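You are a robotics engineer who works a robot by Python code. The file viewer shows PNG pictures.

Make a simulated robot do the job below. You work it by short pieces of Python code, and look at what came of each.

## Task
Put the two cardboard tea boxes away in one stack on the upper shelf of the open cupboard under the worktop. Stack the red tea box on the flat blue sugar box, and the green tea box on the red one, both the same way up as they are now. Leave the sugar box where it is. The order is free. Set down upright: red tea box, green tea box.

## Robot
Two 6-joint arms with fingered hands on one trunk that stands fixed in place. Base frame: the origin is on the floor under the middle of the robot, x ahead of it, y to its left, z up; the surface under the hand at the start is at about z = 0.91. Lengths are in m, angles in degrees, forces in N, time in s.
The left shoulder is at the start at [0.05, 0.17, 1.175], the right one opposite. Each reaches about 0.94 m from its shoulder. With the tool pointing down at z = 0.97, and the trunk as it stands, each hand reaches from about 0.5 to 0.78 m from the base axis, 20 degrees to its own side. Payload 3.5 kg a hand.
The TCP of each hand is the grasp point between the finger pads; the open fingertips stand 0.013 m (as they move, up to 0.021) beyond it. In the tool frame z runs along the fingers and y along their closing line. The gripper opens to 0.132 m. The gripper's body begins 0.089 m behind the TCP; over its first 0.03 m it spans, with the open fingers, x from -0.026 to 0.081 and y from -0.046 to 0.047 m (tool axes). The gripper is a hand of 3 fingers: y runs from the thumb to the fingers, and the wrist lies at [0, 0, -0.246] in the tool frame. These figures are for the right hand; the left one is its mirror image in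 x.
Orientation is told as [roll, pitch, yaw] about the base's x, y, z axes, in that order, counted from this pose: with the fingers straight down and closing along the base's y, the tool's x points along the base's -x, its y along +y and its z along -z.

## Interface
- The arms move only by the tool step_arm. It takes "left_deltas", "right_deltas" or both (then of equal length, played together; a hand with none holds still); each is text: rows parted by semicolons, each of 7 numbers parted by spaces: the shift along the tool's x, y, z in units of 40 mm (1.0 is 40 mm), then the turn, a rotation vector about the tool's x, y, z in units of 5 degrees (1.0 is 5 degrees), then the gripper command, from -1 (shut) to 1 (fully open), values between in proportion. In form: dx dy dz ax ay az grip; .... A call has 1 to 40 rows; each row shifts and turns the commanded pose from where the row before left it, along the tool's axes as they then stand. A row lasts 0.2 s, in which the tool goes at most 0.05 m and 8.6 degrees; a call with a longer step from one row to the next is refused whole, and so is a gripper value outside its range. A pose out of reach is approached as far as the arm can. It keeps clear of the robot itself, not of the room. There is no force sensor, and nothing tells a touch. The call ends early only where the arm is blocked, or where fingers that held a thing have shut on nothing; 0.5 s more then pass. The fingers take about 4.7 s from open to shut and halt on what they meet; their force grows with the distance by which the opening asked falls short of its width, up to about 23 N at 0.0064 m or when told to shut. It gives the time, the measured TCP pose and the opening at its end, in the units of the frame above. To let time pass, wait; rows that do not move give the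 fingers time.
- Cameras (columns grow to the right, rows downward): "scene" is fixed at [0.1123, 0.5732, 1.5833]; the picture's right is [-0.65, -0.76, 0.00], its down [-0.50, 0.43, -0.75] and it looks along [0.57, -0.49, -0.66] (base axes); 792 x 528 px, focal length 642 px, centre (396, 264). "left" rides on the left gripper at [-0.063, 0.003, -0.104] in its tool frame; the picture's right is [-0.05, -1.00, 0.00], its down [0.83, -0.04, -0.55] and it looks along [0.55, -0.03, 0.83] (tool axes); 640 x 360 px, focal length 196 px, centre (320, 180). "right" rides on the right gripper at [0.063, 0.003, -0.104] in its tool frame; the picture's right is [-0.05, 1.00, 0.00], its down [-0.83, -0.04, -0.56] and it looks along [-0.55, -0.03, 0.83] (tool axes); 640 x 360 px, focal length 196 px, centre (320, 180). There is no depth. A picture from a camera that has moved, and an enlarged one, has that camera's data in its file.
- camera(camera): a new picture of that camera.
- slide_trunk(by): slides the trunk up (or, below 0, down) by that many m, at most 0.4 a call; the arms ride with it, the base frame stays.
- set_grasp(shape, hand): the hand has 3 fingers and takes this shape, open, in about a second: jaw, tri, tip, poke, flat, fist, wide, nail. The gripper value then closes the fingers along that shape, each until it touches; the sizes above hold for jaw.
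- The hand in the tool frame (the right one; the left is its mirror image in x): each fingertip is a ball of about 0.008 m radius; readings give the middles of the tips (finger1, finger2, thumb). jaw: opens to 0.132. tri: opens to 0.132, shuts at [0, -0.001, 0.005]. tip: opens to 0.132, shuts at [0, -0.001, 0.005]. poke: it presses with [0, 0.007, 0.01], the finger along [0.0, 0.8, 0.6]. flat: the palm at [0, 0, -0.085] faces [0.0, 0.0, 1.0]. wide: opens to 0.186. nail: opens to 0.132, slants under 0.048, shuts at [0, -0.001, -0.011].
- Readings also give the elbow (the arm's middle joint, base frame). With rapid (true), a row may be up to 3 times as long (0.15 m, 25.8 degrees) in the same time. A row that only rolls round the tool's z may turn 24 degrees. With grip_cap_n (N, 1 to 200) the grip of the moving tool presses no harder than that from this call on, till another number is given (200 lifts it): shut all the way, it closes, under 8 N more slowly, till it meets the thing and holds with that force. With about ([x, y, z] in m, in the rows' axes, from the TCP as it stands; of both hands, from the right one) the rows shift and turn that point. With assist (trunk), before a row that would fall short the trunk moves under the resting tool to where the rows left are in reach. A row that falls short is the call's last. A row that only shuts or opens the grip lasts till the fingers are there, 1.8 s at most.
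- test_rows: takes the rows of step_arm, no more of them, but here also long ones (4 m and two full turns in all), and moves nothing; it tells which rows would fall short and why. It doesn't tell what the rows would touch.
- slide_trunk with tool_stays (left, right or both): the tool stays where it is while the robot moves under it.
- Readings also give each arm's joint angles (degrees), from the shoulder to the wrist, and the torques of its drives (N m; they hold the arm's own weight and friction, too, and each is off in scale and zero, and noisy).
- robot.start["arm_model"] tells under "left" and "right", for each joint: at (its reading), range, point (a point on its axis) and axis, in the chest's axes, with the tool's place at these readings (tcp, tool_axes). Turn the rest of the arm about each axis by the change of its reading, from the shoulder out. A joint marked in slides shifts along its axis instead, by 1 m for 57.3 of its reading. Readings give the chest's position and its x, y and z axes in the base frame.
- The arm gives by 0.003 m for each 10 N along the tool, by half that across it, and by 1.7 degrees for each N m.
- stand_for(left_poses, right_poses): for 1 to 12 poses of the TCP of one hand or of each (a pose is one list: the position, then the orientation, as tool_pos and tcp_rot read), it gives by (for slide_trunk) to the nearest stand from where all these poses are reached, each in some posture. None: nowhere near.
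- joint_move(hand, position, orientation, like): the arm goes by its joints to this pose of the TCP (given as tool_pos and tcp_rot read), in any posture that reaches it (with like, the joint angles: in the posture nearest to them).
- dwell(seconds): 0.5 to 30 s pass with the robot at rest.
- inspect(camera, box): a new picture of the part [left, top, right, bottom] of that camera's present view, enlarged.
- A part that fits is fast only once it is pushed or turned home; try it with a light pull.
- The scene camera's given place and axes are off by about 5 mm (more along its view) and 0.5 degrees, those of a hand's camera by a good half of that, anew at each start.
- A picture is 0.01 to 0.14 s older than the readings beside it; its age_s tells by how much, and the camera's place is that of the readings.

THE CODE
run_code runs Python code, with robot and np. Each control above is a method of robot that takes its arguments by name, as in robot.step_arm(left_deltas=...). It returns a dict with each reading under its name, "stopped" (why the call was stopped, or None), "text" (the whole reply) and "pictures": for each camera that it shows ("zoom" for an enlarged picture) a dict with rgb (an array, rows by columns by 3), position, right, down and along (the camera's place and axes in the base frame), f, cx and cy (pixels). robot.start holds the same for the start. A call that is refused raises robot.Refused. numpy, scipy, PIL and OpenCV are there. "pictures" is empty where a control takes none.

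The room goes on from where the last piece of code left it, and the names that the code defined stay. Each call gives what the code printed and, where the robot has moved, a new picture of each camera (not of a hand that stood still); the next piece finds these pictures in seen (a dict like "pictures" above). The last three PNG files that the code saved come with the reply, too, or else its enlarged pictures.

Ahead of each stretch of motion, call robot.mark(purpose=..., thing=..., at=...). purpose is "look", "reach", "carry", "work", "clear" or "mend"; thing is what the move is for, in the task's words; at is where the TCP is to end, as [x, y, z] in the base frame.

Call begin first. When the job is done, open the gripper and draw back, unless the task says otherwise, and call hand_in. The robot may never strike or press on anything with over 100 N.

Request:
begin()

```text
The code runs in /workdir/runs/start0.
clock: 0.0
left_tool_pos: [0.5116, 0.4647, 1.1881]
left_tcp_rot: [0.1, -0.2, 0.0]
left_width: 0.1317
left_shape: jaw
left_fingertips: [[-0.0123, 0.0741, 0.0049], [0.0121, 0.0733, 0.0054], [-0.0003, -0.0751, 0.0046]]
left_joint angles: [32.6, 115.5, 0.0, 10.6, 0.0, -115.2, 57.4]
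left_joint torques: [0.09, 12.97, -0.56, 10.72, 0.05, 0.16, -0.07]
left_elbow: [0.4326, 0.4164, 1.3947]
right_tool_pos: [0.5567, -0.0043, 1.1385]
right_tcp_rot: [-0.1, -0.2, 0.0]
right_width: 0.1322
right_shape: jaw
right_fingertips: [[0.0117, 0.0737, 0.0051], [-0.0124, 0.0736, 0.005], [-0.0001, -0.0751, 0.0036]]
right_joint angles: [-18.1, 111.6, 0.0, 8.7, -0.1, -111.5, -71.9]
right_joint torques: [0.04, 11.24, -0.66, 6.76, 0.13, -0.2, -0.04]
right_elbow: [0.4673, -0.0307, 1.3513]
trunk travel left (down, up): [-0.66, 0.05]
chest position: [0.0006, -0.0, 1.1744]
chest axes: [[1.0, 0.0, -0.0001], [0.0, 1.0, -0.0005], [0.0001, 0.0005, 1.0]]
at 0 s; pictures: scene, right, left
```

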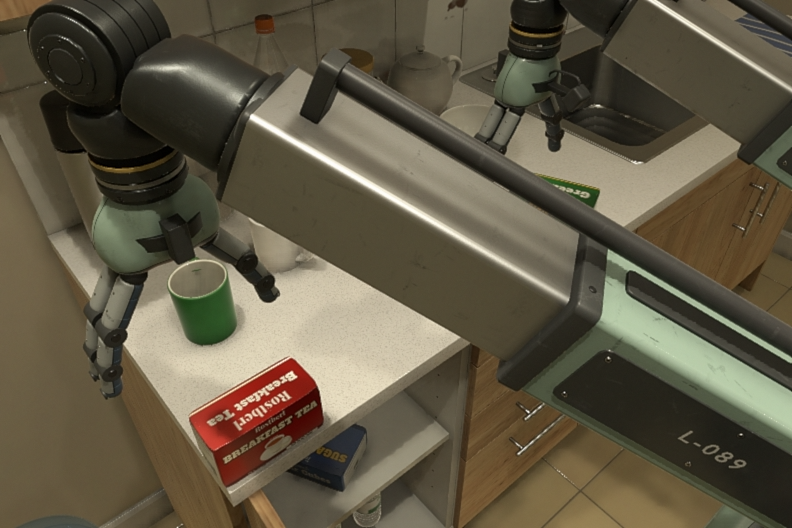

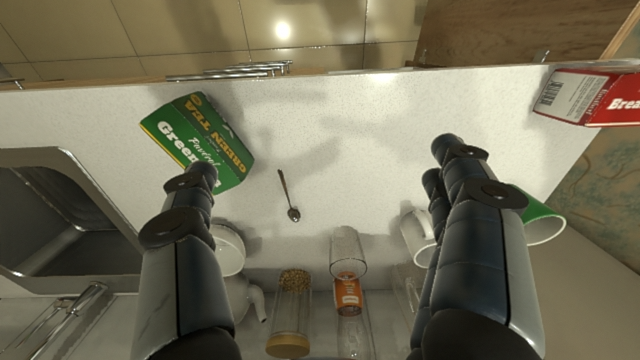

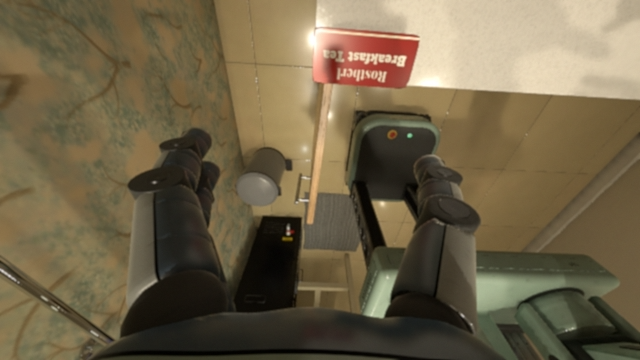

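```python
import json
print(robot.start.keys())
print(robot.start['arm_model'])
for k,v in robot.start['pictures'].items():
    print(k,{a:(b if a!='rgb' else b.shape) for a,b in v.items()})
from PIL import Image
r=robot.inspect(camera='scene',box=[170,330,470,528])
print(r.keys(), r['text'])
Image.fromarray(r['pictures']['zoom']['rgb']).save('a.png')
print({a:(b if a!='rgb' else b.shape) for a,b in r['pictures']['zoom'].items()})
Z0=r['pictures']['zoom']
```

```text
dict_keys(['stopped', 'text', 'clock', 'left_tool_pos', 'left_tcp_rot', 'left_width', 'left_shape', 'left_fingertips', 'left_joint angles', 'left_joint torques', 'left_elbow', 'right_tool_pos', 'right_tcp_rot', 'right_width', 'right_shape', 'right_fingertips', 'right_joint angles', 'right_joint torques', 'right_elbow', 'trunk travel left (down, up)', 'chest position', 'chest axes', 'pictures', 'arm_model'])
{'left': {'at': [32.62, 115.47, 0.01, 10.62, 0.0, -115.17, 57.38], 'range': [[-107.0, 107.0], [38.0, 138.0], [0.0, 0.0], [0.0, 16.0], [-164.0, 164.0], [-115.0, 115.0], [-172.0, 172.0]], 'point': [[0.0499, 0.1694, -0.1292], [0.0499, 0.1694, 0.0008], [0.278, 0.3153, 0.1299], [0.4342, 0.4152, 0.2183], [0.4342, 0.4152, 0.2183], [0.5102, 0.4638, 0.2613], [0.5105, 0.4641, 0.1963]], 'axis': [[-0.0001, -0.0005, 1.0], [0.539, -0.8423, -0.0004], [0.0, 0.0, 0.0], [0.7604, 0.4864, 0.4303], [-0.7604, -0.4864, -0.4303], [0.5391, -0.8423, -0.0004], [-0.0045, -0.0034, 1.0]], 'slides': [False, False, False, True, False, False, False], 'tcp': [0.5113, 0.4647, 0.015], 'tool_axes': [[-1.0, 0.0, -0.0045], [0.0, 1.0, 0.0034], [0.0045, 0.0034, -1.0]]}, 'right': {'at': [-18.12, 111.61, 0.0, 8.72, -0.06, -111.52, -71.93], 'range': [[-107.0, 107.0], [38.0, 138.0], [0.0, 0.0], [0.0, 16.0], [-164.0, 164.0], [-115.0, 115.0], [-172.0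, 172.0]], 'point': [[0.0499, -0.1706, -0.1294], [0.0499, -0.1706, 0.0006], [0.315, -0.084, 0.1112], [0.4671, -0.0342, 0.1746], [0.4671, -0.0342, 0.1746], [0.5554, -0.0053, 0.2114], [0.5556, -0.0053, 0.1464]], 'axis': [[0.0001, 0.0005, -1.0], [0.311, -0.9504, -0.0005], [0.0, 0.0, 0.0], [0.8836, 0.2889, 0.3685], [0.8836, 0.2889, 0.3685], [0.3106, -0.9505, 0.0005], [0.0018, 0.0, -1.0]], 'slides': [False, False, False, True, False, False, False], 'tcp': [0.5559, -0.0053, -0.0349], 'tool_axes': [[-1.0, -0.0004, -0.0018], [-0.0004, 1.0, 0.0], [0.0018, 0.0, -1.0]]}}
scene {'position': array([0.1123, 0.5732, 1.5833]), 'right': array([-0.6486, -0.7612,  0.    ]), 'down': array([-0.501 ,  0.4269, -0.7528]), 'along': array([ 0.573 , -0.4882, -0.6583]), 'f': 642.1, 'cx': 396.0, 'cy': 264.0, 'age_s': 0.069, 'rgb': (528, 792, 3)}
right {'position': array([4.9290e-01, 6.0000e-04, 1.2431e+00]), 'right': array([ 5.070e-02,  9.987e-01, -1.000e-04]), 'down': array([ 0.8291, -0.0421,  0.5575]), 'along': array([ 0.5568, -0.0283, -0.8302]), 'f': 196.2, 'cx': 320.0, 'cy': 180.0, 'age_s': 0.023, 'rgb': (360, 640, 3)}
left {'position': array([0.5718, 0.468 , 1.2918]), 'right': array([ 5.110e-02, -9.986e-01, -7.000e-04]), 'down': array([-0.8339, -0.0431,  0.5503]), 'along': array([-0.5496, -0.0276, -0.835 ]), 'f': 196.2, 'cx': 320.0, 'cy': 180.0, 'age_s': 0.025, 'rgb': (360, 640, 3)}
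dict_keys(['stopped', 'text', '2.64 times; it has an f, cx and cy of its own', 'pictures']) 2.64 times; it has an f, cx and cy of its own
{'position': array([0.1123, 0.5732, 1.5833]), 'right': array([-0.6486, -0.7612,  0.    ]), 'down': array([-0.501 ,  0.4269, -0.7528]), 'along': array([ 0.573 , -0.4882, -0.6583]), 'f': 1695.0, 'cx': 596.6, 'cy': -169.0, 'age_s': 0.069, 'rgb': (528, 792, 3)}
at 0 s; pictures: a.png
```

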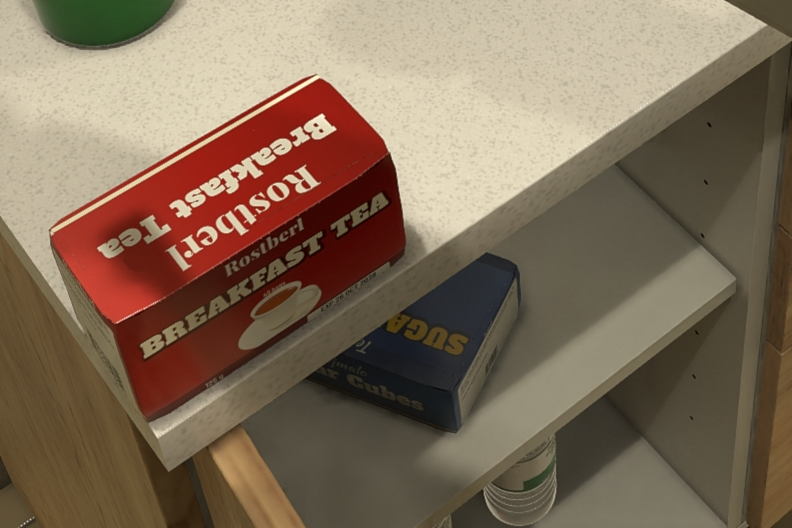

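```python
def ray(p,u,v):
    d=p['along']+p['right']*(u-p['cx'])/p['f']+p['down']*(v-p['cy'])/p['f']
    return np.array(p['position'],float),d/np.linalg.norm(d)
def onz(p,u,v,z):
    o,d=ray(p,u,v); return o+d*(z-o[2])/d[2]
def onplane(p,u,v,ax,val):
    o,d=ray(p,u,v); return o+d*(val-o[ax])/d[ax]
def proj(p,X):
    X=np.asarray(X,float)-p['position']
    z=X@p['along']
    return np.stack([p['cx']+p['f']*(X@p['right'])/z,p['cy']+p['f']*(X@p['down'])/z],-1)
def tri(*obs):
    A=np.zeros((3,3));b=np.zeros(3);rs=[]
    for p,u,v in obs:
        o,d=ray(p,u,v);M=np.eye(3)-np.outer(d,d);A+=M;b+=M@o;rs.append((o,M))
    X=np.linalg.solve(A,b)
    return X,[round(float(np.linalg.norm(M@(X-o))),4) for o,M in rs]
def zoom(cam,box,name):
    r=robot.inspect(camera=cam,box=box);p=r['pictures']['zoom']
    Image.fromarray(p['rgb']).save(name);return p
np.set_printoptions(precision=4,suppress=True)
S0=robot.start['pictures']
ZL=zoom('left',[280,5,460,106],'a.png')
ZR=zoom('right',[100,75,320,199],'b.png')
ZR2=zoom('right',[480,40,640,130],'c.png')
```

```text
at 0 s; pictures: a.png, b.png, c.png
```

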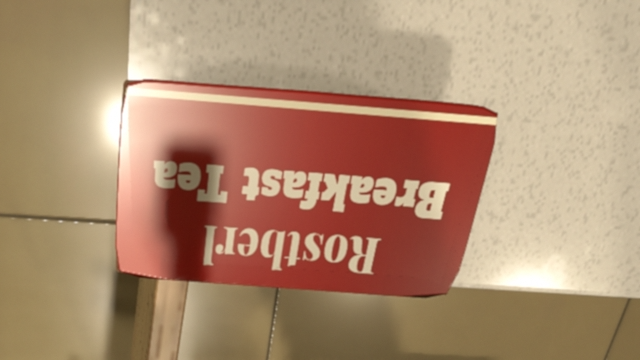

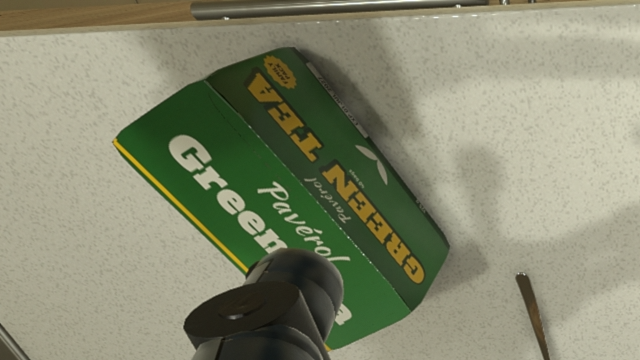

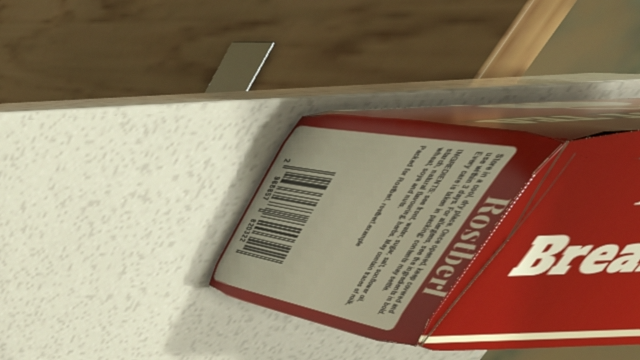

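```python
# red top corners: scene zoom / left zoom / right zoom
print('front-left',tri((Z0,113,322),(ZL,117,272)))
print('back-left',tri((Z0,50,230),(ZL,125,82)))
print('back-right',tri((Z0,318,75),(ZL,497,110),(ZR2,420,345)))
print('front-right',tri((Z0,388,150),(ZL,448,293),(ZR2,568,138)))
print('bottom front right',tri((Z0,406,255),(ZR2,303,116)),onz(Z0,406,255,.91))
print('bottom front left',onz(Z0,148,421,.91))
print('bottom back right',onz(ZR2,210,285,.91))
print('worktop corner',onz(Z0,159,441,.91),onz(Z0,769,27,.91),onz(ZL,130,5,.91),onz(ZL,640,296,.91),onz(S0['right'],0,91,.91),onz(S0['right'],400,72,.91))
print('green bottom',onz(ZR,297,47,.91),onz(ZR,450,247,.91))
for z in (.97,.98,.99):
  print(z,[onz(ZR,u,v,z) for u,v in[(205,80),(113,141),(331,351),(412,311)]])
ZS=zoom('scene',[500,150,650,250],'a.png')
ZS2=zoom('scene',[260,400,410,500],'b.png')
ZS3=zoom('scene',[340,320,640,520],'c.png')
```

```text
front-left (array([0.5343, 0.4742, 0.9807]), [0.0023, 0.0023])
back-left (array([0.5949, 0.4728, 0.9774]), [0.0029, 0.0029])
back-right (array([0.5919, 0.3415, 0.9871]), [0.0069, 0.0031, 0.005])
front-right (array([0.533 , 0.3421, 0.9877]), [0.0053, 0.0028, 0.0035])
bottom front right (array([0.5304, 0.3401, 0.9137]), [0.0057, 0.0057]) [0.5263 0.3379 0.91  ]
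bottom front left [0.5295 0.4721 0.91  ]
bottom back right [0.5972 0.3475 0.91  ]
worktop corner [0.5182 0.4732 0.91  ] [0.518  0.1068 0.91  ] [0.6261 0.4761 0.91  ] [0.529  0.2165 0.91  ] [ 0.523  -0.5033  0.91  ] [0.5284 0.1184 0.91  ]
green bottom [ 0.5394 -0.187   0.91  ] [ 0.6641 -0.1332  0.91  ]
0.97 [array([ 0.5426, -0.2005,  0.97  ]), array([ 0.5678, -0.2584,  0.97  ]), array([ 0.7005, -0.1986,  0.97  ]), array([ 0.6737, -0.1411,  0.97  ])]
0.98 [array([ 0.5407, -0.1931,  0.98  ]), array([ 0.565 , -0.2489,  0.98  ]), array([ 0.6929, -0.1913,  0.98  ]), array([ 0.6671, -0.1359,  0.98  ])]
0.99 [array([ 0.5389, -0.1858,  0.99  ]), array([ 0.5623, -0.2394,  0.99  ]), array([ 0.6853, -0.184 ,  0.99  ]), array([ 0.6605, -0.1307,  0.99  ])]
at 0 s; pictures: a.png, b.png, c.png
```

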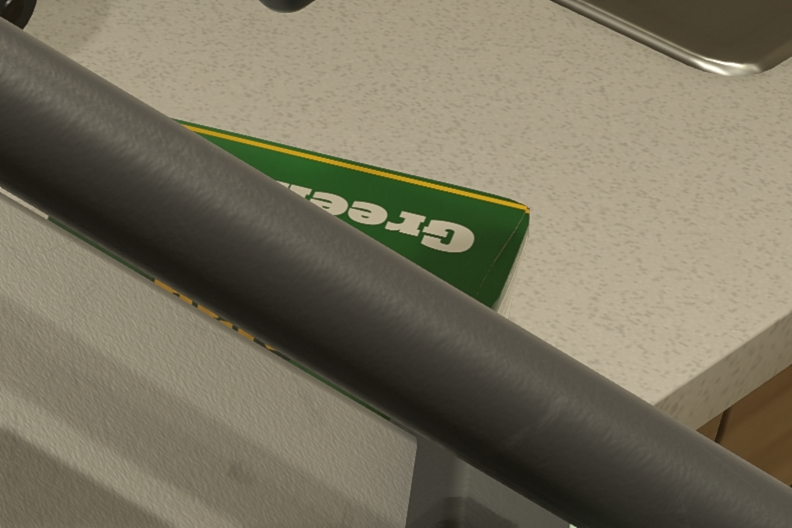

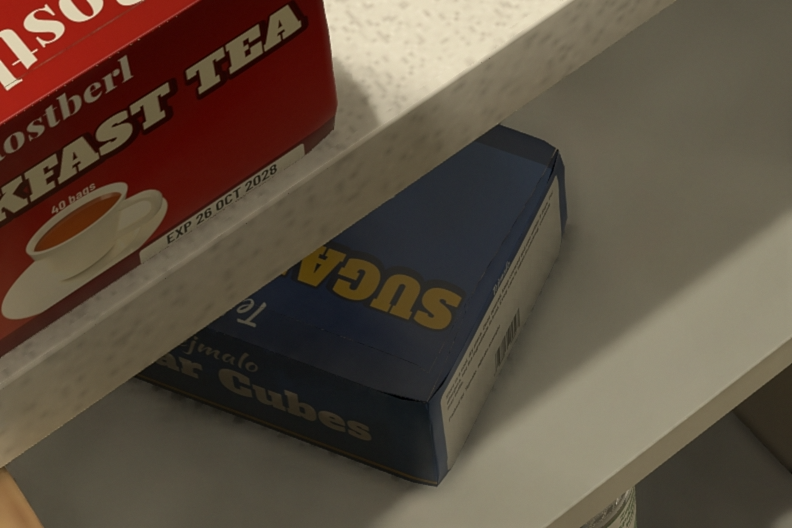

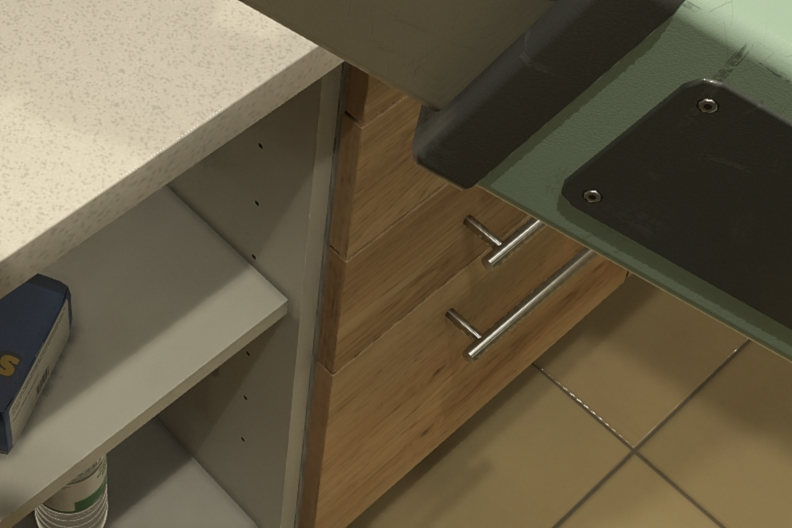

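```python
print('green corner',tri((ZS,529,208),(ZR,113,141)))
print('worktop underside',onplane(Z0,168,470,0,0.518))
for x in (.535,.545,.555,.565):
    print(x,'wall inner',onplane(ZS3,325,80,0,x),onplane(ZS3,280,527,0,x),'outer',onplane(ZS3,342,70,0,x),onplane(ZS3,297,527,0,x))
    y=onplane(ZS3,300,330,0,x)[1]
    print('   shelf corner',onplane(ZS3,287,299,1,y),onplane(ZS3,167,186,1,y),'under',onplane(ZS3,286,315,1,y))
    print('   holes',[onplane(ZS3,u,v,1,y) for u,v in[(261,146),(257,203),(254,257),(248,353),(246,398),(243,439)]])
    z=onplane(ZS3,287,299,1,y)[2]
    a=onz(ZS2,437,487,z);b=onz(ZS2,567,222,z);c=onz(ZS2,140,377,z)
    print('   sugar',a,b,c,np.linalg.norm(a-b),np.degrees(np.arctan2(*(c-a)[1::-1])),np.degrees(np.arctan2(*(b-a)[1::-1])),onplane(ZS2,429,402,0,a[0]))
print('door top',onz(Z0,205,445,.875),onz(Z0,238,428,.875),onz(Z0,292,527,.875))
for u,v in [(324,85),(333,85),(307,222),(313,222)]: print(onz(S0['left'],u,v,.875))
zoom('left',[220,60,480,280],'a.png')
zoom('right',[280,0,640,130],'b.png')
zoom('scene',[100,400,420,528],'c.png');
```

```text
green corner (array([ 0.5656, -0.2556,  0.975 ]), [0.0018, 0.0018])
worktop underside [0.518  0.4734 0.886 ]
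0.535 wall inner [0.535  0.0805 0.8501] [0.535  0.079  0.3294] outer [0.535  0.0666 0.8485] [0.535  0.0586 0.3037]
   shelf corner [0.549  0.0796 0.6182] [0.6708 0.0796 0.6187] under [0.5486 0.0796 0.6001]
   holes [array([0.5824, 0.0796, 0.746 ]), array([0.5824, 0.0796, 0.6881]), array([0.5818, 0.0796, 0.6299]), array([0.5811, 0.0796, 0.5153]), array([0.58  , 0.0796, 0.4572]), array([0.5801, 0.0796, 0.3995])]
   sugar [0.58   0.2883 0.6182] [0.6277 0.1993 0.6182] [0.6709 0.3371 0.6182] 0.10092989910920777 28.248871205989715 -61.82891755378068 [0.58   0.288  0.6666]
0.545 wall inner [0.545  0.0688 0.8328] [0.545  0.0673 0.2998] outer [0.545  0.0546 0.8311] [0.545  0.0464 0.2734]
   shelf corner [0.5594 0.0679 0.5953] [0.684  0.0679 0.5959] under [0.5589 0.0679 0.5768]
   holes [array([0.5935, 0.0679, 0.7262]), array([0.5936, 0.0679, 0.6669]), array([0.5929, 0.0679, 0.6074]), array([0.5922, 0.0679, 0.49  ]), array([0.5911, 0.0679, 0.4306]), array([0.5912, 0.0679, 0.3715])]
   sugar [0.5911 0.2815 0.5953] [0.6398 0.1905 0.5953] [0.6841 0.3315 0.5953] 0.10331764216833259 28.248871205989662 -61.82891755378076 [0.5911 0.2812 0.6449]
0.555 wall inner [0.555  0.0572 0.8154] [0.555  0.0556 0.2701] outer [0.555  0.0426 0.8137] [0.555  0.0343 0.2431]
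   shelf corner [0.5697 0.0562 0.5725] [0.6972 0.0562 0.5731] under [0.5692 0.0562 0.5536]
   holes [array([0.6046, 0.0562, 0.7064]), array([0.6047, 0.0562, 0.6457]), array([0.604 , 0.0562, 0.5848]), array([0.6033, 0.0562, 0.4648]), array([0.6021, 0.0562, 0.4039]), array([0.6023, 0.0562, 0.3434])]
   sugar [0.6021 0.2748 0.5725] [0.652  0.1816 0.5725] [0.6973 0.326  0.5725] 0.1057053852274573 28.248871205989715 -61.82891755378074 [0.6021 0.2745 0.6232]
0.565 wall inner [0.565  0.0455 0.7981] [0.565  0.0439 0.2404] outer [0.565  0.0306 0.7963] [0.565  0.0221 0.2128]
   shelf corner [0.58   0.0445 0.5497] [0.7104 0.0445 0.5503] under [0.5796 0.0445 0.5303]
   holes [array([0.6157, 0.0445, 0.6866]), array([0.6158, 0.0445, 0.6245]), array([0.6151, 0.0445, 0.5623]), array([0.6144, 0.0445, 0.4395]), array([0.6132, 0.0445, 0.3773]), array([0.6133, 0.0445, 0.3154])]
   sugar [0.6132 0.2681 0.5497] [0.6642 0.1728 0.5497] [0.7106 0.3204 0.5497] 0.10809312828658238 28.248871205989666 -61.82891755378068 [0.6132 0.2677 0.6016]
door top [0.5242 0.4532 0.875 ] [0.5217 0.4376 0.875 ] [0.4665 0.4443 0.875 ]
[0.517  0.4577 0.875 ]
[0.5179 0.4404 0.875 ]
[0.1467 0.4851 0.875 ]
[0.1476 0.4673 0.875 ]
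at 0 s; pictures: a.png, b.png, c.png
```

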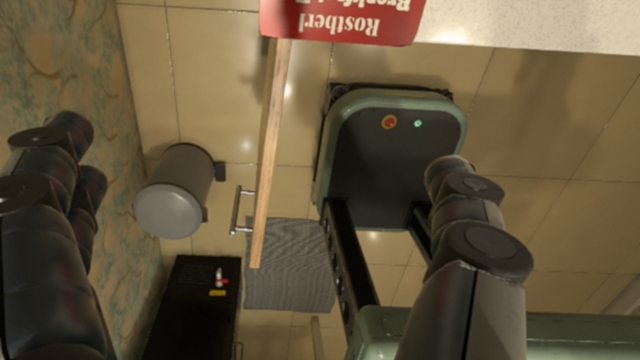

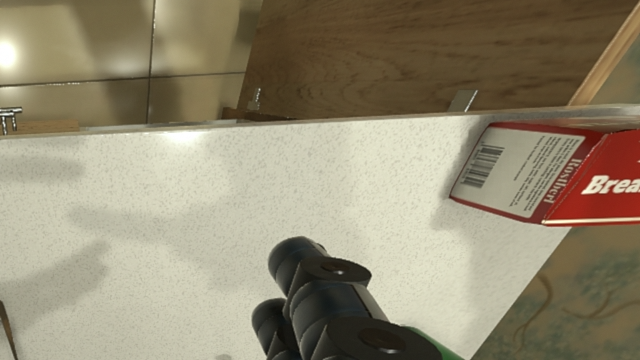

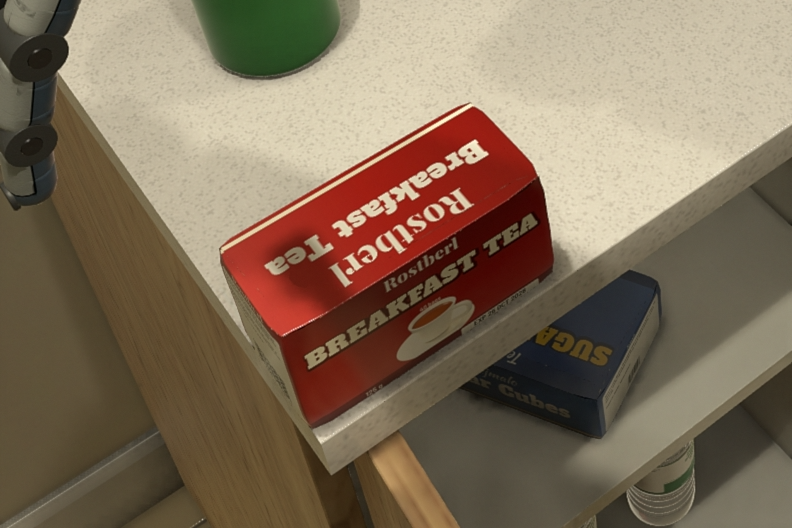

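```python
from scipy.spatial.transform import Rotation as Ro, Slerp
from scipy.optimize import least_squares
for z in (.98,.985,.99):
    P=np.array([onz(ZL,u,v,z) for u,v in[(117,272),(125,80),(499,107),(449,297)]]);print(z,P[:,:2].round(4).tolist(),P.mean(0))
print('right cam top',onplane(ZR2,420,345,1,.346),onplane(ZR2,568,138,1,.346),onz(ZR2,303,116,.91))
print('mug',onz(Z0,105,48,.91),'white mug',onz(S0['scene'],280,272,.91),'spoon',onz(S0['right'],280,170,.91),onz(S0['right'],295,220,.91),'glass',onz(S0['right'],345,228,.91),'bowl',onz(S0['right'],225,228,.93))
AM=robot.start['arm_model']['right']
R0=np.diag([-1.,1,-1])
def rpy2R(r): return Ro.from_euler('xyz',r,degrees=True).as_matrix()@R0
def R2rpy(R): return Ro.from_matrix(R@R0.T).as_euler('xyz',degrees=True)
def Rof(psi,p):
    a,b=np.radians([psi,p]);z=np.array([np.cos(b)*np.cos(a),np.cos(b)*np.sin(a),-np.sin(b)]);x=np.array([np.sin(b)*np.cos(a),np.sin(b)*np.sin(a),np.cos(b)])
    return np.stack([x,np.cross(z,x),z],1)
def fk(q,h=1.1744):
    T=np.eye(4)
    for i in range(7):
        ax=np.array(AM['axis'][i]);n=np.linalg.norm(ax)
        if n<.5: continue
        ax=ax/n;d=q[i]-AM['at'][i];M=np.eye(4)
        if AM['slides'][i]: M[:3,3]=ax*d/57.3
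        else:
            R=Ro.from_rotvec(ax*np.radians(d)).as_matrix();p=np.array(AM['point'][i]);M[:3,:3]=R;M[:3,3]=p-R@p
        T=T@M
    return T[:3,:3]@np.array(AM['tcp'])+T[:3,3]+[0.0006,0,h],T[:3,:3]@np.array(AM['tool_axes']).T
def ik(P,R,q0,h=1.1744):
    idx=[0,1,3,4,5,6]
    def f(x):
        q=np.zeros(7);q[idx]=x;p,r=fk(q,h);return np.r_[(p-P)*5,Ro.from_matrix(r@R.T).as_rotvec()]
    s=least_squares(f,np.array(q0,float)[idx]);q=np.zeros(7);q[idx]=s.x;return q
qf=[-30,75,0,10,-85,55,165]
for nm,P,psi,p,h in [('pre',[.565,.29,.98],90,10,1.1744),('red',[.565,.39,.952],90,10,1.1744),('lift',[.565,.39,.977],90,10,1.1744),('out',[.43,.29,.977],80,10,1.1744),('down',[.43,.27,.73],70,10,1.1744),('place',[.667,.264,.687],28,10,1.1744),('green',[.597,-.207,.945],23.5,7,1.2244),('gplace',[.667,.264,.755],28,7,1.2244)]:
    print(nm,ik(np.array(P),Rof(psi,p),qf,h).round(1),R2rpy(Rof(psi,p)).round(1))
qa=np.array(robot.start['right_joint angles']);qb=ik(np.array([.565,.29,.98]),Rof(90,10),qf)
for t in np.linspace(0,1,11):
    p,r=fk(qa+(qb-qa)*t);print(round(t,1),p,p-.246*r[:,2],p+r@[.08,0,-.104])
```

```text
0.98 [[0.5347, 0.4765], [0.596, 0.4755], [0.5952, 0.3409], [0.5325, 0.3405]] [0.5646 0.4083 0.98  ]
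0.985 [[0.5353, 0.4763], [0.5956, 0.4754], [0.5948, 0.3429], [0.5331, 0.3425]] [0.5647 0.4093 0.985 ]
0.99 [[0.5359, 0.4762], [0.5952, 0.4753], [0.5944, 0.3449], [0.5337, 0.3446]] [0.5648 0.4102 0.99  ]
right cam top [0.5961 0.346  0.9882] [0.5355 0.346  0.9883] [0.5361 0.3482 0.91  ]
mug [0.7341 0.3834 0.91  ] white mug [0.802  0.2249 0.91  ] spoon [ 0.6885 -0.0885  0.91  ] [ 0.8273 -0.0757  0.91  ] glass [0.8607 0.0432 0.91  ] bowl [ 0.8247 -0.2351  0.93  ]
pre [-23.   74.7   0.    9.1 -94.2  65.4 167.7] [  0.  80. -90.]
red [-31.7  73.4   0.   12.1 -91.3  56.9 166.6] [  0.  80. -90.]
lift [-31.7  75.6   0.   11.7 -92.7  57.  169.2] [  0.  80. -90.]
out [-33.3  68.9   0.    0.7 -83.6  46.2 160.4] [   0.   80. -100.]
down [-35.6  42.2   0.    7.1 -48.9  47.6 120.9] [  -0.   80. -110.]
place [-38.5  49.1   0.   14.9  19.7  32.3  74.9] [   0.   80. -152.]
green [ 22.6  54.4   0.    0.5 -67.1  50.9 139. ] [   0.    83.  -156.5]
gplace [-38.6  49.3   0.   14.7  18.6  35.   75.9] [  -0.   83. -152.]
0.0 [ 0.5564 -0.0057  1.1393] [ 0.5558 -0.0056  1.3853] [ 0.4761 -0.0056  1.2431]
0.1 [ 0.6357 -0.0167  1.1155] [0.567  0.0029 1.3509] [0.5376 0.0249 1.1921]
0.2 [ 0.7077 -0.0254  1.1113] [0.5759 0.0109 1.3158] [0.6085 0.0454 1.1599]
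0.3 [ 0.7669 -0.0218  1.1222] [0.5825 0.0182 1.28  ] [0.6719 0.0638 1.1516]
0.4 [0.8086 0.0013 1.1399] [0.5869 0.0249 1.2437] [0.7125 0.088  1.1612]
0.5 [0.8288 0.0453 1.1541] [0.5889 0.031  1.207 ] [0.7224 0.1191 1.1756]
0.6 [0.8241 0.106  1.1552] [0.5887 0.0362 1.17  ] [0.7038 0.1509 1.1823]
0.7 [0.793  0.1736 1.1367] [0.5861 0.0405 1.1329] [0.6676 0.1752 1.1754]
0.8 [0.7363 0.235  1.0975] [0.5813 0.044  1.0959] [0.6277 0.1887 1.1547]
0.9 [0.6579 0.2771 1.0422] [0.5742 0.0464 1.0591] [0.5934 0.1955 1.1221]
1.0 [0.565 0.29  0.98 ] [0.565  0.0477 1.0227] [0.565  0.2015 1.0768]
at 0 s; pictures: none, as the robot has not moved
```

```python
HP=np.array([[.028,.082,.013],[-.028,.082,.013],[.028,-.084,.013],[-.028,-.084,.013],[.081,.03,-.089],[.081,-.03,-.119]])
def jpath(P,psi,p,verbose=False):
    qb=ik(np.array(P),Rof(psi,p),qf);A=fk(qa)[0];B=np.array(P);dev=0
    for t in np.linspace(0,1,11):
        pp,r=fk(qa+(qb-qa)*t);s=np.clip((pp-A)@(B-A)/((B-A)@(B-A)),0,1);dev=max(dev,np.linalg.norm(pp-A-s*(B-A)))
        H=pp+HP@r.T
        if verbose: print(round(t,1),pp,'low',H[H[:,2].argmin()],'maxx',H[:,0].max().round(3))
    print(P,psi,p,qb.round(1),'dev',round(dev,3))
jpath([.60,.26,1.04],75,3);jpath([.62,.24,1.04],65,3);jpath([.62,.22,1.04],60,3,True);jpath([.60,.2,1.04],60,3);jpath([.60,.2,1.04],55,3);jpath([.60,.18,1.04],65,3)
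print(robot.stand_for(right_poses=[[.565,.39,.952,0,80,-90],[.667,.264,.687,0,80,-152]])['text'])
print(robot.stand_for(right_poses=[[.597,-.207,.945,0,83,-156.5]])['text'])
```

```text
[0.6, 0.26, 1.04] 75 3 [-21.7  76.8   0.    6.7 -84.   53.7 165.9] dev 0.244
[0.62, 0.24, 1.04] 65 3 [-21.9  76.3   0.    5.5 -79.9  43.8 163.3] dev 0.223
0.0 [ 0.5564 -0.0057  1.1393] low [0.5285 0.0763 1.1262] maxx 0.584
0.1 [ 0.6163 -0.0168  1.1104] low [ 0.56   -0.0826  1.0881] maxx 0.678
0.2 [ 0.6712 -0.0278  1.0958] low [ 0.6041 -0.0688  1.053 ] maxx 0.749
0.3 [ 0.7179 -0.0325  1.0935] low [ 0.6584 -0.048   1.0286] maxx 0.793
0.4 [ 0.7537 -0.0256  1.0997] low [ 0.7135 -0.0171  1.0203] maxx 0.814
0.5 [ 0.776  -0.0042  1.109 ] low [ 0.7517 -0.0282  1.0263] maxx 0.823
0.6 [0.7821 0.0315 1.1154] low [0.7729 0.0327 1.0264] maxx 0.816
0.7 [0.7702 0.0784 1.1137] low [0.7653 0.106  1.0287] maxx 0.808
0.8 [0.739  0.1306 1.1007] low [0.7227 0.1797 1.0277] maxx 0.792
0.9 [0.6884 0.1805 1.0754] low [0.6479 0.239  1.0211] maxx 0.758
1.0 [0.62 0.22 1.04] low [0.553  0.272  1.0114] maxx 0.698
[0.62, 0.22, 1.04] 60 3 [-21.7  75.7   0.    4.4 -77.1  39.4 161.1] dev 0.211
[0.6, 0.2, 1.04] 60 3 [-20.3  74.9   0.    2.9 -76.9  40.9 160.4] dev 0.208
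[0.6, 0.2, 1.04] 55 3 [-22.5  74.5   0.    2.2 -72.1  34.4 156.7] dev 0.193
[0.6, 0.18, 1.04] 65 3 [-16.   75.2   0.    3.4 -81.3  49.7 163.1] dev 0.227
by: -0.2
by: -0.5
at 0 s; pictures: scene
```

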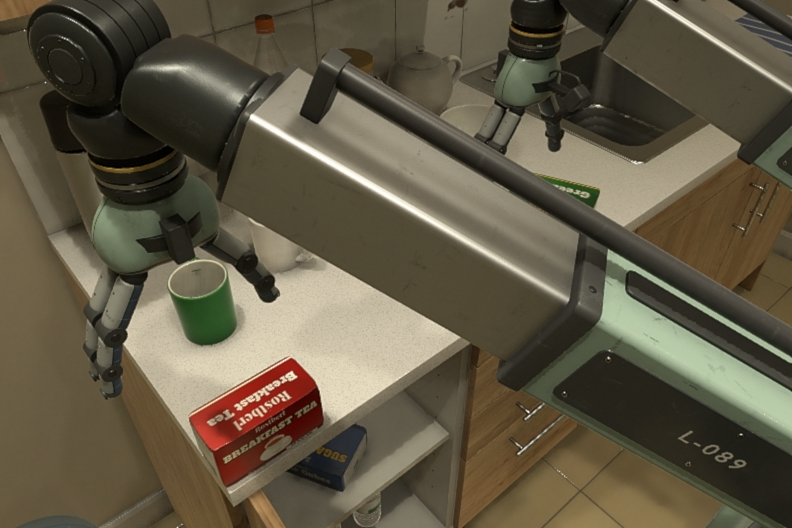

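```python
def pose(P,psi,p): return [float(v) for v in list(P)+list(R2rpy(Rof(psi,p)))]
def rows_from(P0,Rr0,poses,grip):
    out=[];P=np.array(P0,float);R=Rr0
    for i,(Pn,Rn) in enumerate(poses):
        d=R.T@(np.array(Pn)-P)/.04;w=np.degrees(Ro.from_matrix(R.T@Rn).as_rotvec())/5
        g=grip[i] if hasattr(grip,'__len__') else grip
        out.append(' '.join('%.4f'%v for v in list(d)+list(w)+[g]));P=np.array(Pn,float);R=Rn
    return '; '.join(out)
st=robot.start
Pc=np.array(st['right_tool_pos']);Rc=rpy2R(st['right_tcp_rot'])
for nm,P,psi,p in [('via',[.6,.2,1.04],55,3),('pre',[.565,.29,.98],90,10),('red',[.565,.39,.952],90,10),('out',[.43,.29,.977],80,10),('down',[.43,.27,.73],70,10),('place',[.667,.264,.687],28,10),('green',[.597,-.207,.945],23.5,7),('gplace',[.667,.264,.755],28,7)]:
    print(nm,robot.stand_for(right_poses=[pose(P,psi,p)])['text'])
    print('    ',robot.test_rows(right_deltas=rows_from(Pc,Rc,[(P,Rof(psi,p))],1))['text'])
```

```text
via by: 0.0
     every row is in reach
right fingertips at the last pose, as now bent (base frame): [[0.663, 0.162, 1.053], [0.662, 0.161, 1.029], [0.54, 0.246, 1.041]]
pre by: -0.1
     every row is in reach
right fingertips at the last pose, as now bent (base frame): [[0.638, 0.297, 0.992], [0.638, 0.293, 0.969], [0.489, 0.294, 0.981]]
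red by: -0.1
     every row is in reach
right fingertips at the last pose, as now bent (base frame): [[0.638, 0.397, 0.964], [0.638, 0.393, 0.941], [0.489, 0.394, 0.953]]
out by: 0.0
     every row is in reach
right fingertips at the last pose, as now bent (base frame): [[0.503, 0.284, 0.99], [0.502, 0.28, 0.966], [0.356, 0.307, 0.978]]
down by: None
     right hand would fall short: row 1 (row 1: the arm would meet the robot's body; short by 0.091 m and 23.0 degrees; the last pose is in reach with the trunk moved by -0.65 m; with assist the robot looks for a place from which the rows are in reach)
right fingertips at the last pose, as now bent (base frame): [[0.5, 0.251, 0.742], [0.499, 0.247, 0.719], [0.359, 0.299, 0.731]]
place by: -0.3
     right hand would fall short: row 1 (row 1: the arm would meet the robot's body; short by 0.101 m and 30.0 degrees; the last pose is in reach with the trunk moved by -0.2 m; with assist the robot looks for a place from which the rows are in reach)
right fingertips at the last pose, as now bent (base frame): [[0.706, 0.202, 0.699], [0.703, 0.2, 0.675], [0.634, 0.332, 0.688]]
green by: -0.5
     right hand would fall short: row 1 (row 1: joint 3 at its end (1 is at the shoulder); short by 0.057 m and 34.0 degrees; the last pose is in reach with the trunk moved by -0.45 m; with assist the robot looks for a place from which the rows are in reach)
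right fingertips at the last pose, as now bent (base frame): [[0.631, -0.272, 0.957], [0.629, -0.274, 0.933], [0.57, -0.137, 0.945]]
gplace by: -0.2
     right hand would fall short: row 1 (row 1: the arm would meet the robot's body; short by 0.066 m and 22.0 degrees; the last pose is in reach with the trunk moved by -0.15 m; with assist the robot looks for a place from which the rows are in reach)
right fingertips at the last pose, as now bent (base frame): [[0.706, 0.202, 0.767], [0.703, 0.2, 0.744], [0.634, 0.332, 0.756]]
at 0 s; pictures: scene
```

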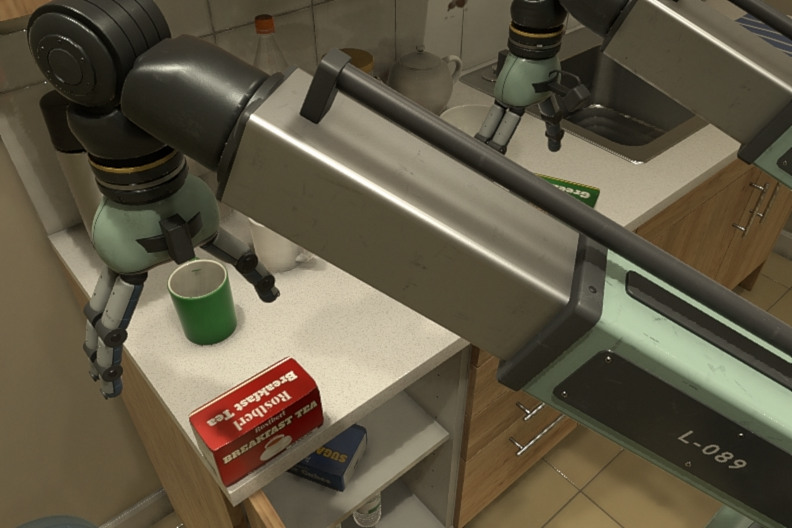

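```python
L=S0['left']
print('wall foot',[onz(L,u,v,0) for u,v in[(213,3),(226,65),(243,160)]])
print('bin',onz(L,270,160,0),onz(L,258,188,.3))
print('black thing',onz(L,263,217,0),onz(L,301,217,0))
print('base',onz(L,352,112,.1),onz(L,435,116,.1))
print('chest',onz(L,372,248,1.045),onz(L,600,257,1.045))
for u,v in [(0,262),(108,345)]:
    o,d=ray(L,u,v);print('rod dir',d,[o+d*s for s in(.2,.4,.6,.8)])
zoom('left',[0,180,320,360],'a.png')
zoom('scene',[440,0,680,160],'b.png')
zoom('left',[320,180,640,360],'c.png');
```

```text
wall foot [array([0.7415, 1.0075, 0.    ]), array([0.4766, 0.9995, 0.    ]), array([-0.131 ,  1.0027,  0.    ])]
bin [-0.1207  0.8033  0.    ] [-0.1604  0.8174  0.3   ]
black thing [-0.7035  0.9175  0.    ] [-0.6858  0.5757  0.    ]
base [0.2787 0.2641 0.1   ] [ 0.281  -0.2352  0.1   ]
chest [0.2558 0.3504 1.045 ] [ 0.2518 -0.117   1.045 ]
rod dir [-0.5012  0.8085 -0.3084] [array([0.4716, 0.6297, 1.2301]), array([0.3713, 0.7914, 1.1684]), array([0.2711, 0.9531, 1.1068]), array([0.1708, 1.1148, 1.0451])]
rod dir [-0.7704  0.5988 -0.2191] [array([0.4177, 0.5878, 1.248 ]), array([0.2637, 0.7075, 1.2042]), array([0.1096, 0.8273, 1.1603]), array([-0.0445,  0.947 ,  1.1165])]
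at 0 s; pictures: a.png, b.png, c.png
```

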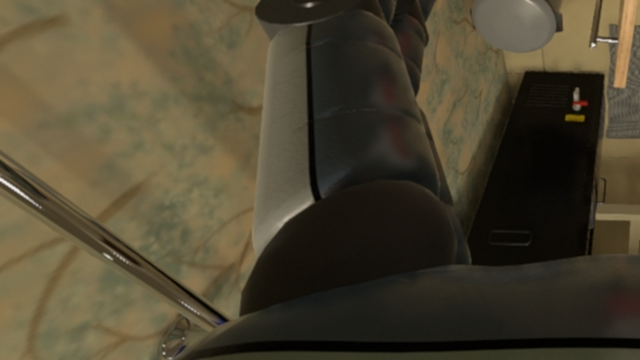

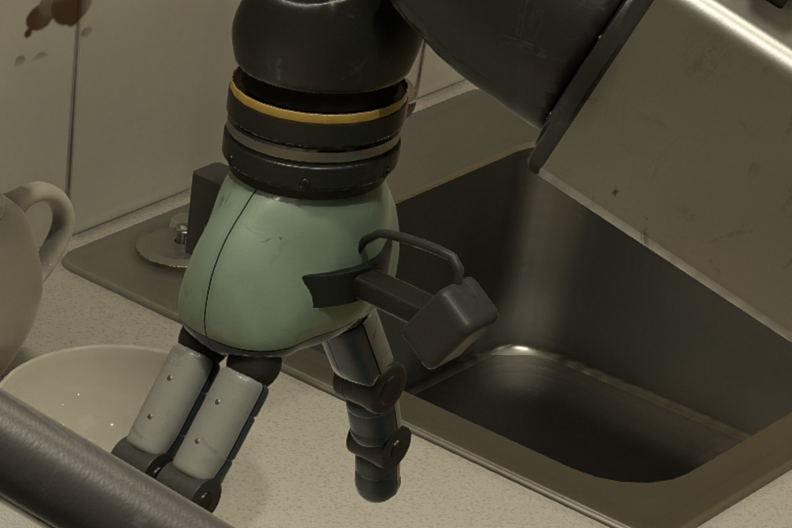

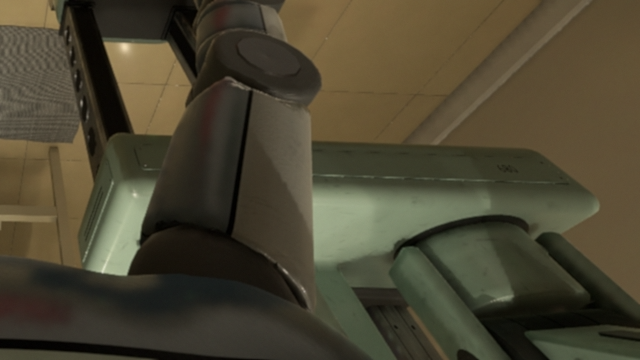

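```python
def ease(n):
    t=np.arange(1,n+1)/n;return t*t*(3-2*t)
def wrist_path(Pa,Ra,Pb,Rb,n):
    Wa=Pa-.246*Ra[:,2];Wb=np.array(Pb)-.246*Rb[:,2];sl=Slerp([0,1],Ro.from_matrix([Ra,Rb]));out=[]
    for s in ease(n):
        R=sl(min(s,1)).as_matrix();out.append((Wa+(Wb-Wa)*s+.246*R[:,2],R))
    return out
def steps(Pa,Ra,path):
    m=a=0
    for P,R in path:
        m=max(m,np.linalg.norm(P-Pa));a=max(a,np.degrees(Ro.from_matrix(Ra.T@R).magnitude()));Pa,Ra=P,R
    return round(m,4),round(a,2)
def show(path,q,h,every=2):
    for i,(P,R) in enumerate(path):
        q=ik(P,R,q,h)
        if i%every==every-1 or i==len(path)-1: print(i,P.round(3),(P-.246*R[:,2]).round(3),q.round(1))
    return q
N=22
pr=wrist_path(Pc,Rc,[.565,.30,1.187],Rof(90,15),N)
Pl=np.array(st['left_tool_pos']);Rl=rpy2R(st['left_tcp_rot'])
a0=np.arctan2(Pl[1]-.17,Pl[0]-.05);r0=np.hypot(Pl[1]-.17,Pl[0]-.05);pl=[]
for s in ease(N):
    a=a0+(np.radians(98)-a0)*s;r=r0+(.47-r0)*s
    pl.append((np.array([.05+r*np.cos(a),.17+r*np.sin(a),Pl[2]+(1.11-Pl[2])*s]),Ro.from_rotvec([0,0,a-a0]).as_matrix()@Rl))
print(steps(Pc,Rc,pr),steps(Pl,Rl,pl),pl[-1][0])
q=show(pr,qa,1.1744)
rr=rows_from(Pc,Rc,pr,list(1-.45*ease(N)));rl=rows_from(Pl,Rl,pl,1)
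print(robot.test_rows(right_deltas=rr,left_deltas=rl)['text'])
for nm,P,psi,p,h in [('red',[.565,.393,.95],90,15,.9644),('out',[.415,.31,.972],88,15,.9644),('down',[.415,.31,.712],88,15,.7044),('mid',[.58,.29,.71],50,15,.7044),('place',[.667,.264,.687],28,15,.7044),('gplace',[.667,.264,.755],28,7,.7044),('green',[.597,-.207,.945],23.5,7,.7044)]:
    q=ik(np.array(P),Rof(psi,p),q,h);print(nm,q.round(1))
print(robot.stand_for(right_poses=[pose([.415,.31,.712],88,15),pose([.58,.29,.71],50,15),pose([.667,.264,.687],28,15),pose([.667,.264,.755],28,7),pose([.597,-.207,.945],23.5,7)])['text'])
```

```text
(np.float64(0.0247), np.float64(7.61)) (np.float64(0.0404), np.float64(4.45)) [-0.0154  0.6354  1.11  ]
1 [0.551 0.003 1.135] [ 0.556 -0.002  1.381] [ -18.4  111.2    0.     8.7    1.7 -111.9  -69.2]
3 [0.537 0.024 1.129] [0.557 0.002 1.373] [ -18.8  110.3    0.     8.6    7.  -112.8  -62. ]
5 [0.519 0.058 1.122] [0.558 0.008 1.36 ] [ -19.4  109.     0.     8.5   15.2 -113.   -51.2]
7 [0.503 0.101 1.12 ] [0.559 0.016 1.344] [ -20.2  107.4    0.     8.4   25.5 -111.2  -38.2]
9 [0.494 0.149 1.125] [0.56  0.025 1.327] [ -21.   105.6    0.     8.4   36.3 -106.7  -24.8]
11 [0.495 0.196 1.136] [0.561 0.034 1.308] [-21.8 103.6   0.    8.4  46.3 -99.8 -12.8]
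13 [0.506 0.236 1.15 ] [0.562 0.042 1.291] [-22.6 101.8   0.    8.4  54.7 -91.5  -2.9]
15 [0.524 0.267 1.165] [0.563 0.05  1.275] [-23.3 100.2   0.    8.4  61.3 -83.1   4.8]
17 [0.544 0.286 1.177] [0.564 0.057 1.262] [-23.8  98.8   0.    8.5  66.3 -75.8  10.1]
19 [0.559 0.297 1.184] [0.565 0.061 1.254] [-24.2  97.9   0.    8.6  69.5 -70.8  13.4]
21 [0.565 0.3   1.187] [0.565 0.062 1.251] [-24.3  97.6   0.    8.6  70.6 -68.9  14.5]
every row is in reach
left fingertips at the last pose, as now bent (base frame): [[-0.078, 0.678, 1.106], [-0.088, 0.656, 1.106], [0.053, 0.605, 1.107]]
right fingertips at the last pose, as now bent (base frame): [[0.638, 0.308, 1.199], [0.638, 0.302, 1.175], [0.489, 0.304, 1.188]]
red [-32.3  94.6   0.   10.9  69.8 -60.4  14.3]
out [-34.3  99.3   0.    1.   65.9 -58.5  21.1]
down [-34.3  99.3   0.    1.   65.9 -58.5  21.1]
mid [-36.5  98.3   0.    3.1  29.9 -26.9  59.3]
place [-38.5  95.    0.    5.8 -27.2 -22.5 118.1]
gplace [-38.6  98.8   0.    5.7 -34.  -19.1 123.8]
green [ 22.5 127.7   0.    1.2  54.  -61.9  49.8]
by: -0.5
at 0 s; pictures: scene
```

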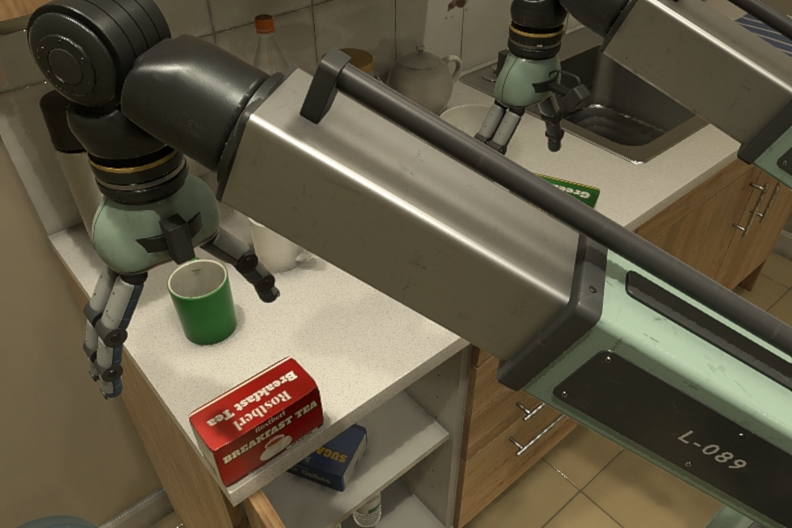

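```python
def state(r):
    global Pc,Rc,qc,hc,last
    last=r;Pc=np.array(r['right_tool_pos']);Rc=rpy2R(r['right_tcp_rot']);qc=np.array(r['right_joint angles']);hc=r['chest position'][2]
    print(r['text'])
robot.mark(purpose='reach',thing='red tea box',at=[.565,.393,.95])
state(robot.step_arm(right_deltas=rr,left_deltas=rl))
Pk,Rk=pr[-1]
```

```text
clock: 5.6
left_tool_pos: [-0.0172, 0.6344, 1.1093]
left_tcp_rot: [0.1, -0.2, 65.1]
left_width: 0.1317
left_shape: jaw
left_fingertips: [[-0.0123, 0.0741, 0.0049], [0.0121, 0.0733, 0.0054], [-0.0003, -0.0751, 0.0046]]
left_joint angles: [98.1, 111.2, 0.0, 4.7, 0.0, -111.0, 57.0]
left_joint torques: [0.23, 11.6, -0.02, 8.91, -0.01, 0.06, -0.05]
left_elbow: [-0.002, 0.5418, 1.3205]
right_tool_pos: [0.5639, 0.2995, 1.1879]
right_tcp_rot: [-0.6, 75.0, -90.6]
right_width: 0.1029
right_shape: jaw
right_fingertips: [[0.012, 0.0599, 0.0049], [-0.0126, 0.0607, 0.005], [0.0002, -0.0599, 0.0037]]
right_joint angles: [-24.1, 97.8, 0.0, 8.5, 70.7, -69.1, 14.7]
right_joint torques: [0.62, 12.44, -0.63, 3.0, 1.25, 0.04, -0.11]
right_elbow: [0.474, 0.0206, 1.2377]
left joints allow a turn about the tool's z of: [230.0, -110.0]
right joints allow a turn about the tool's z of: [150.0, -180.0]
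trunk travel left (down, up): [-0.66, 0.05]
chest position: [-0.0013, 0.0014, 1.1735]
chest axes: [[1.0, 0.0, 0.0004], [0.0, 1.0, -0.0008], [-0.0004, 0.0008, 1.0]]
at 6 s; pictures: scene, right, left
```

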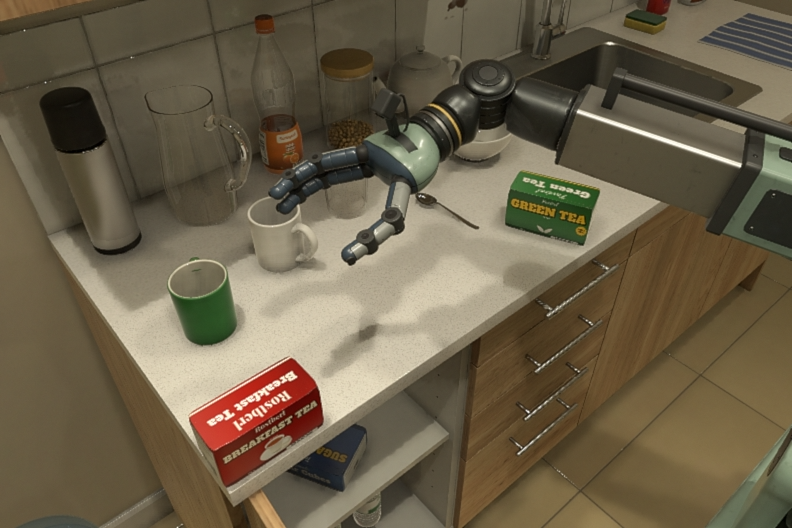

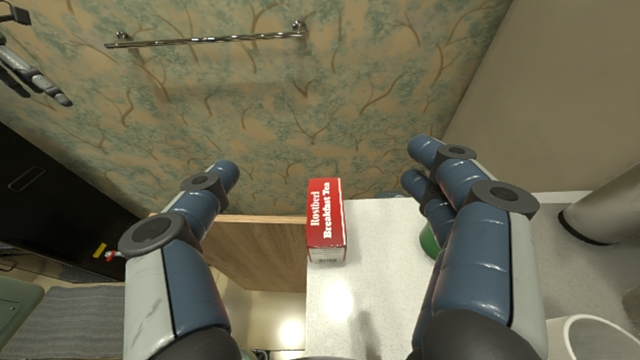

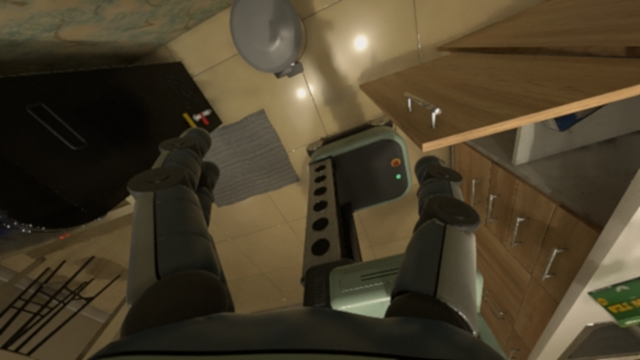

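```python
S1=dict(seen)
A1=zoom('left',[490,85,640,175],'a.png')
B1=zoom('right',[240,170,420,272],'b.png')
C1=zoom('scene',[480,155,630,255],'c.png')
```

```text
at 6 s; pictures: a.png, b.png, c.png
```

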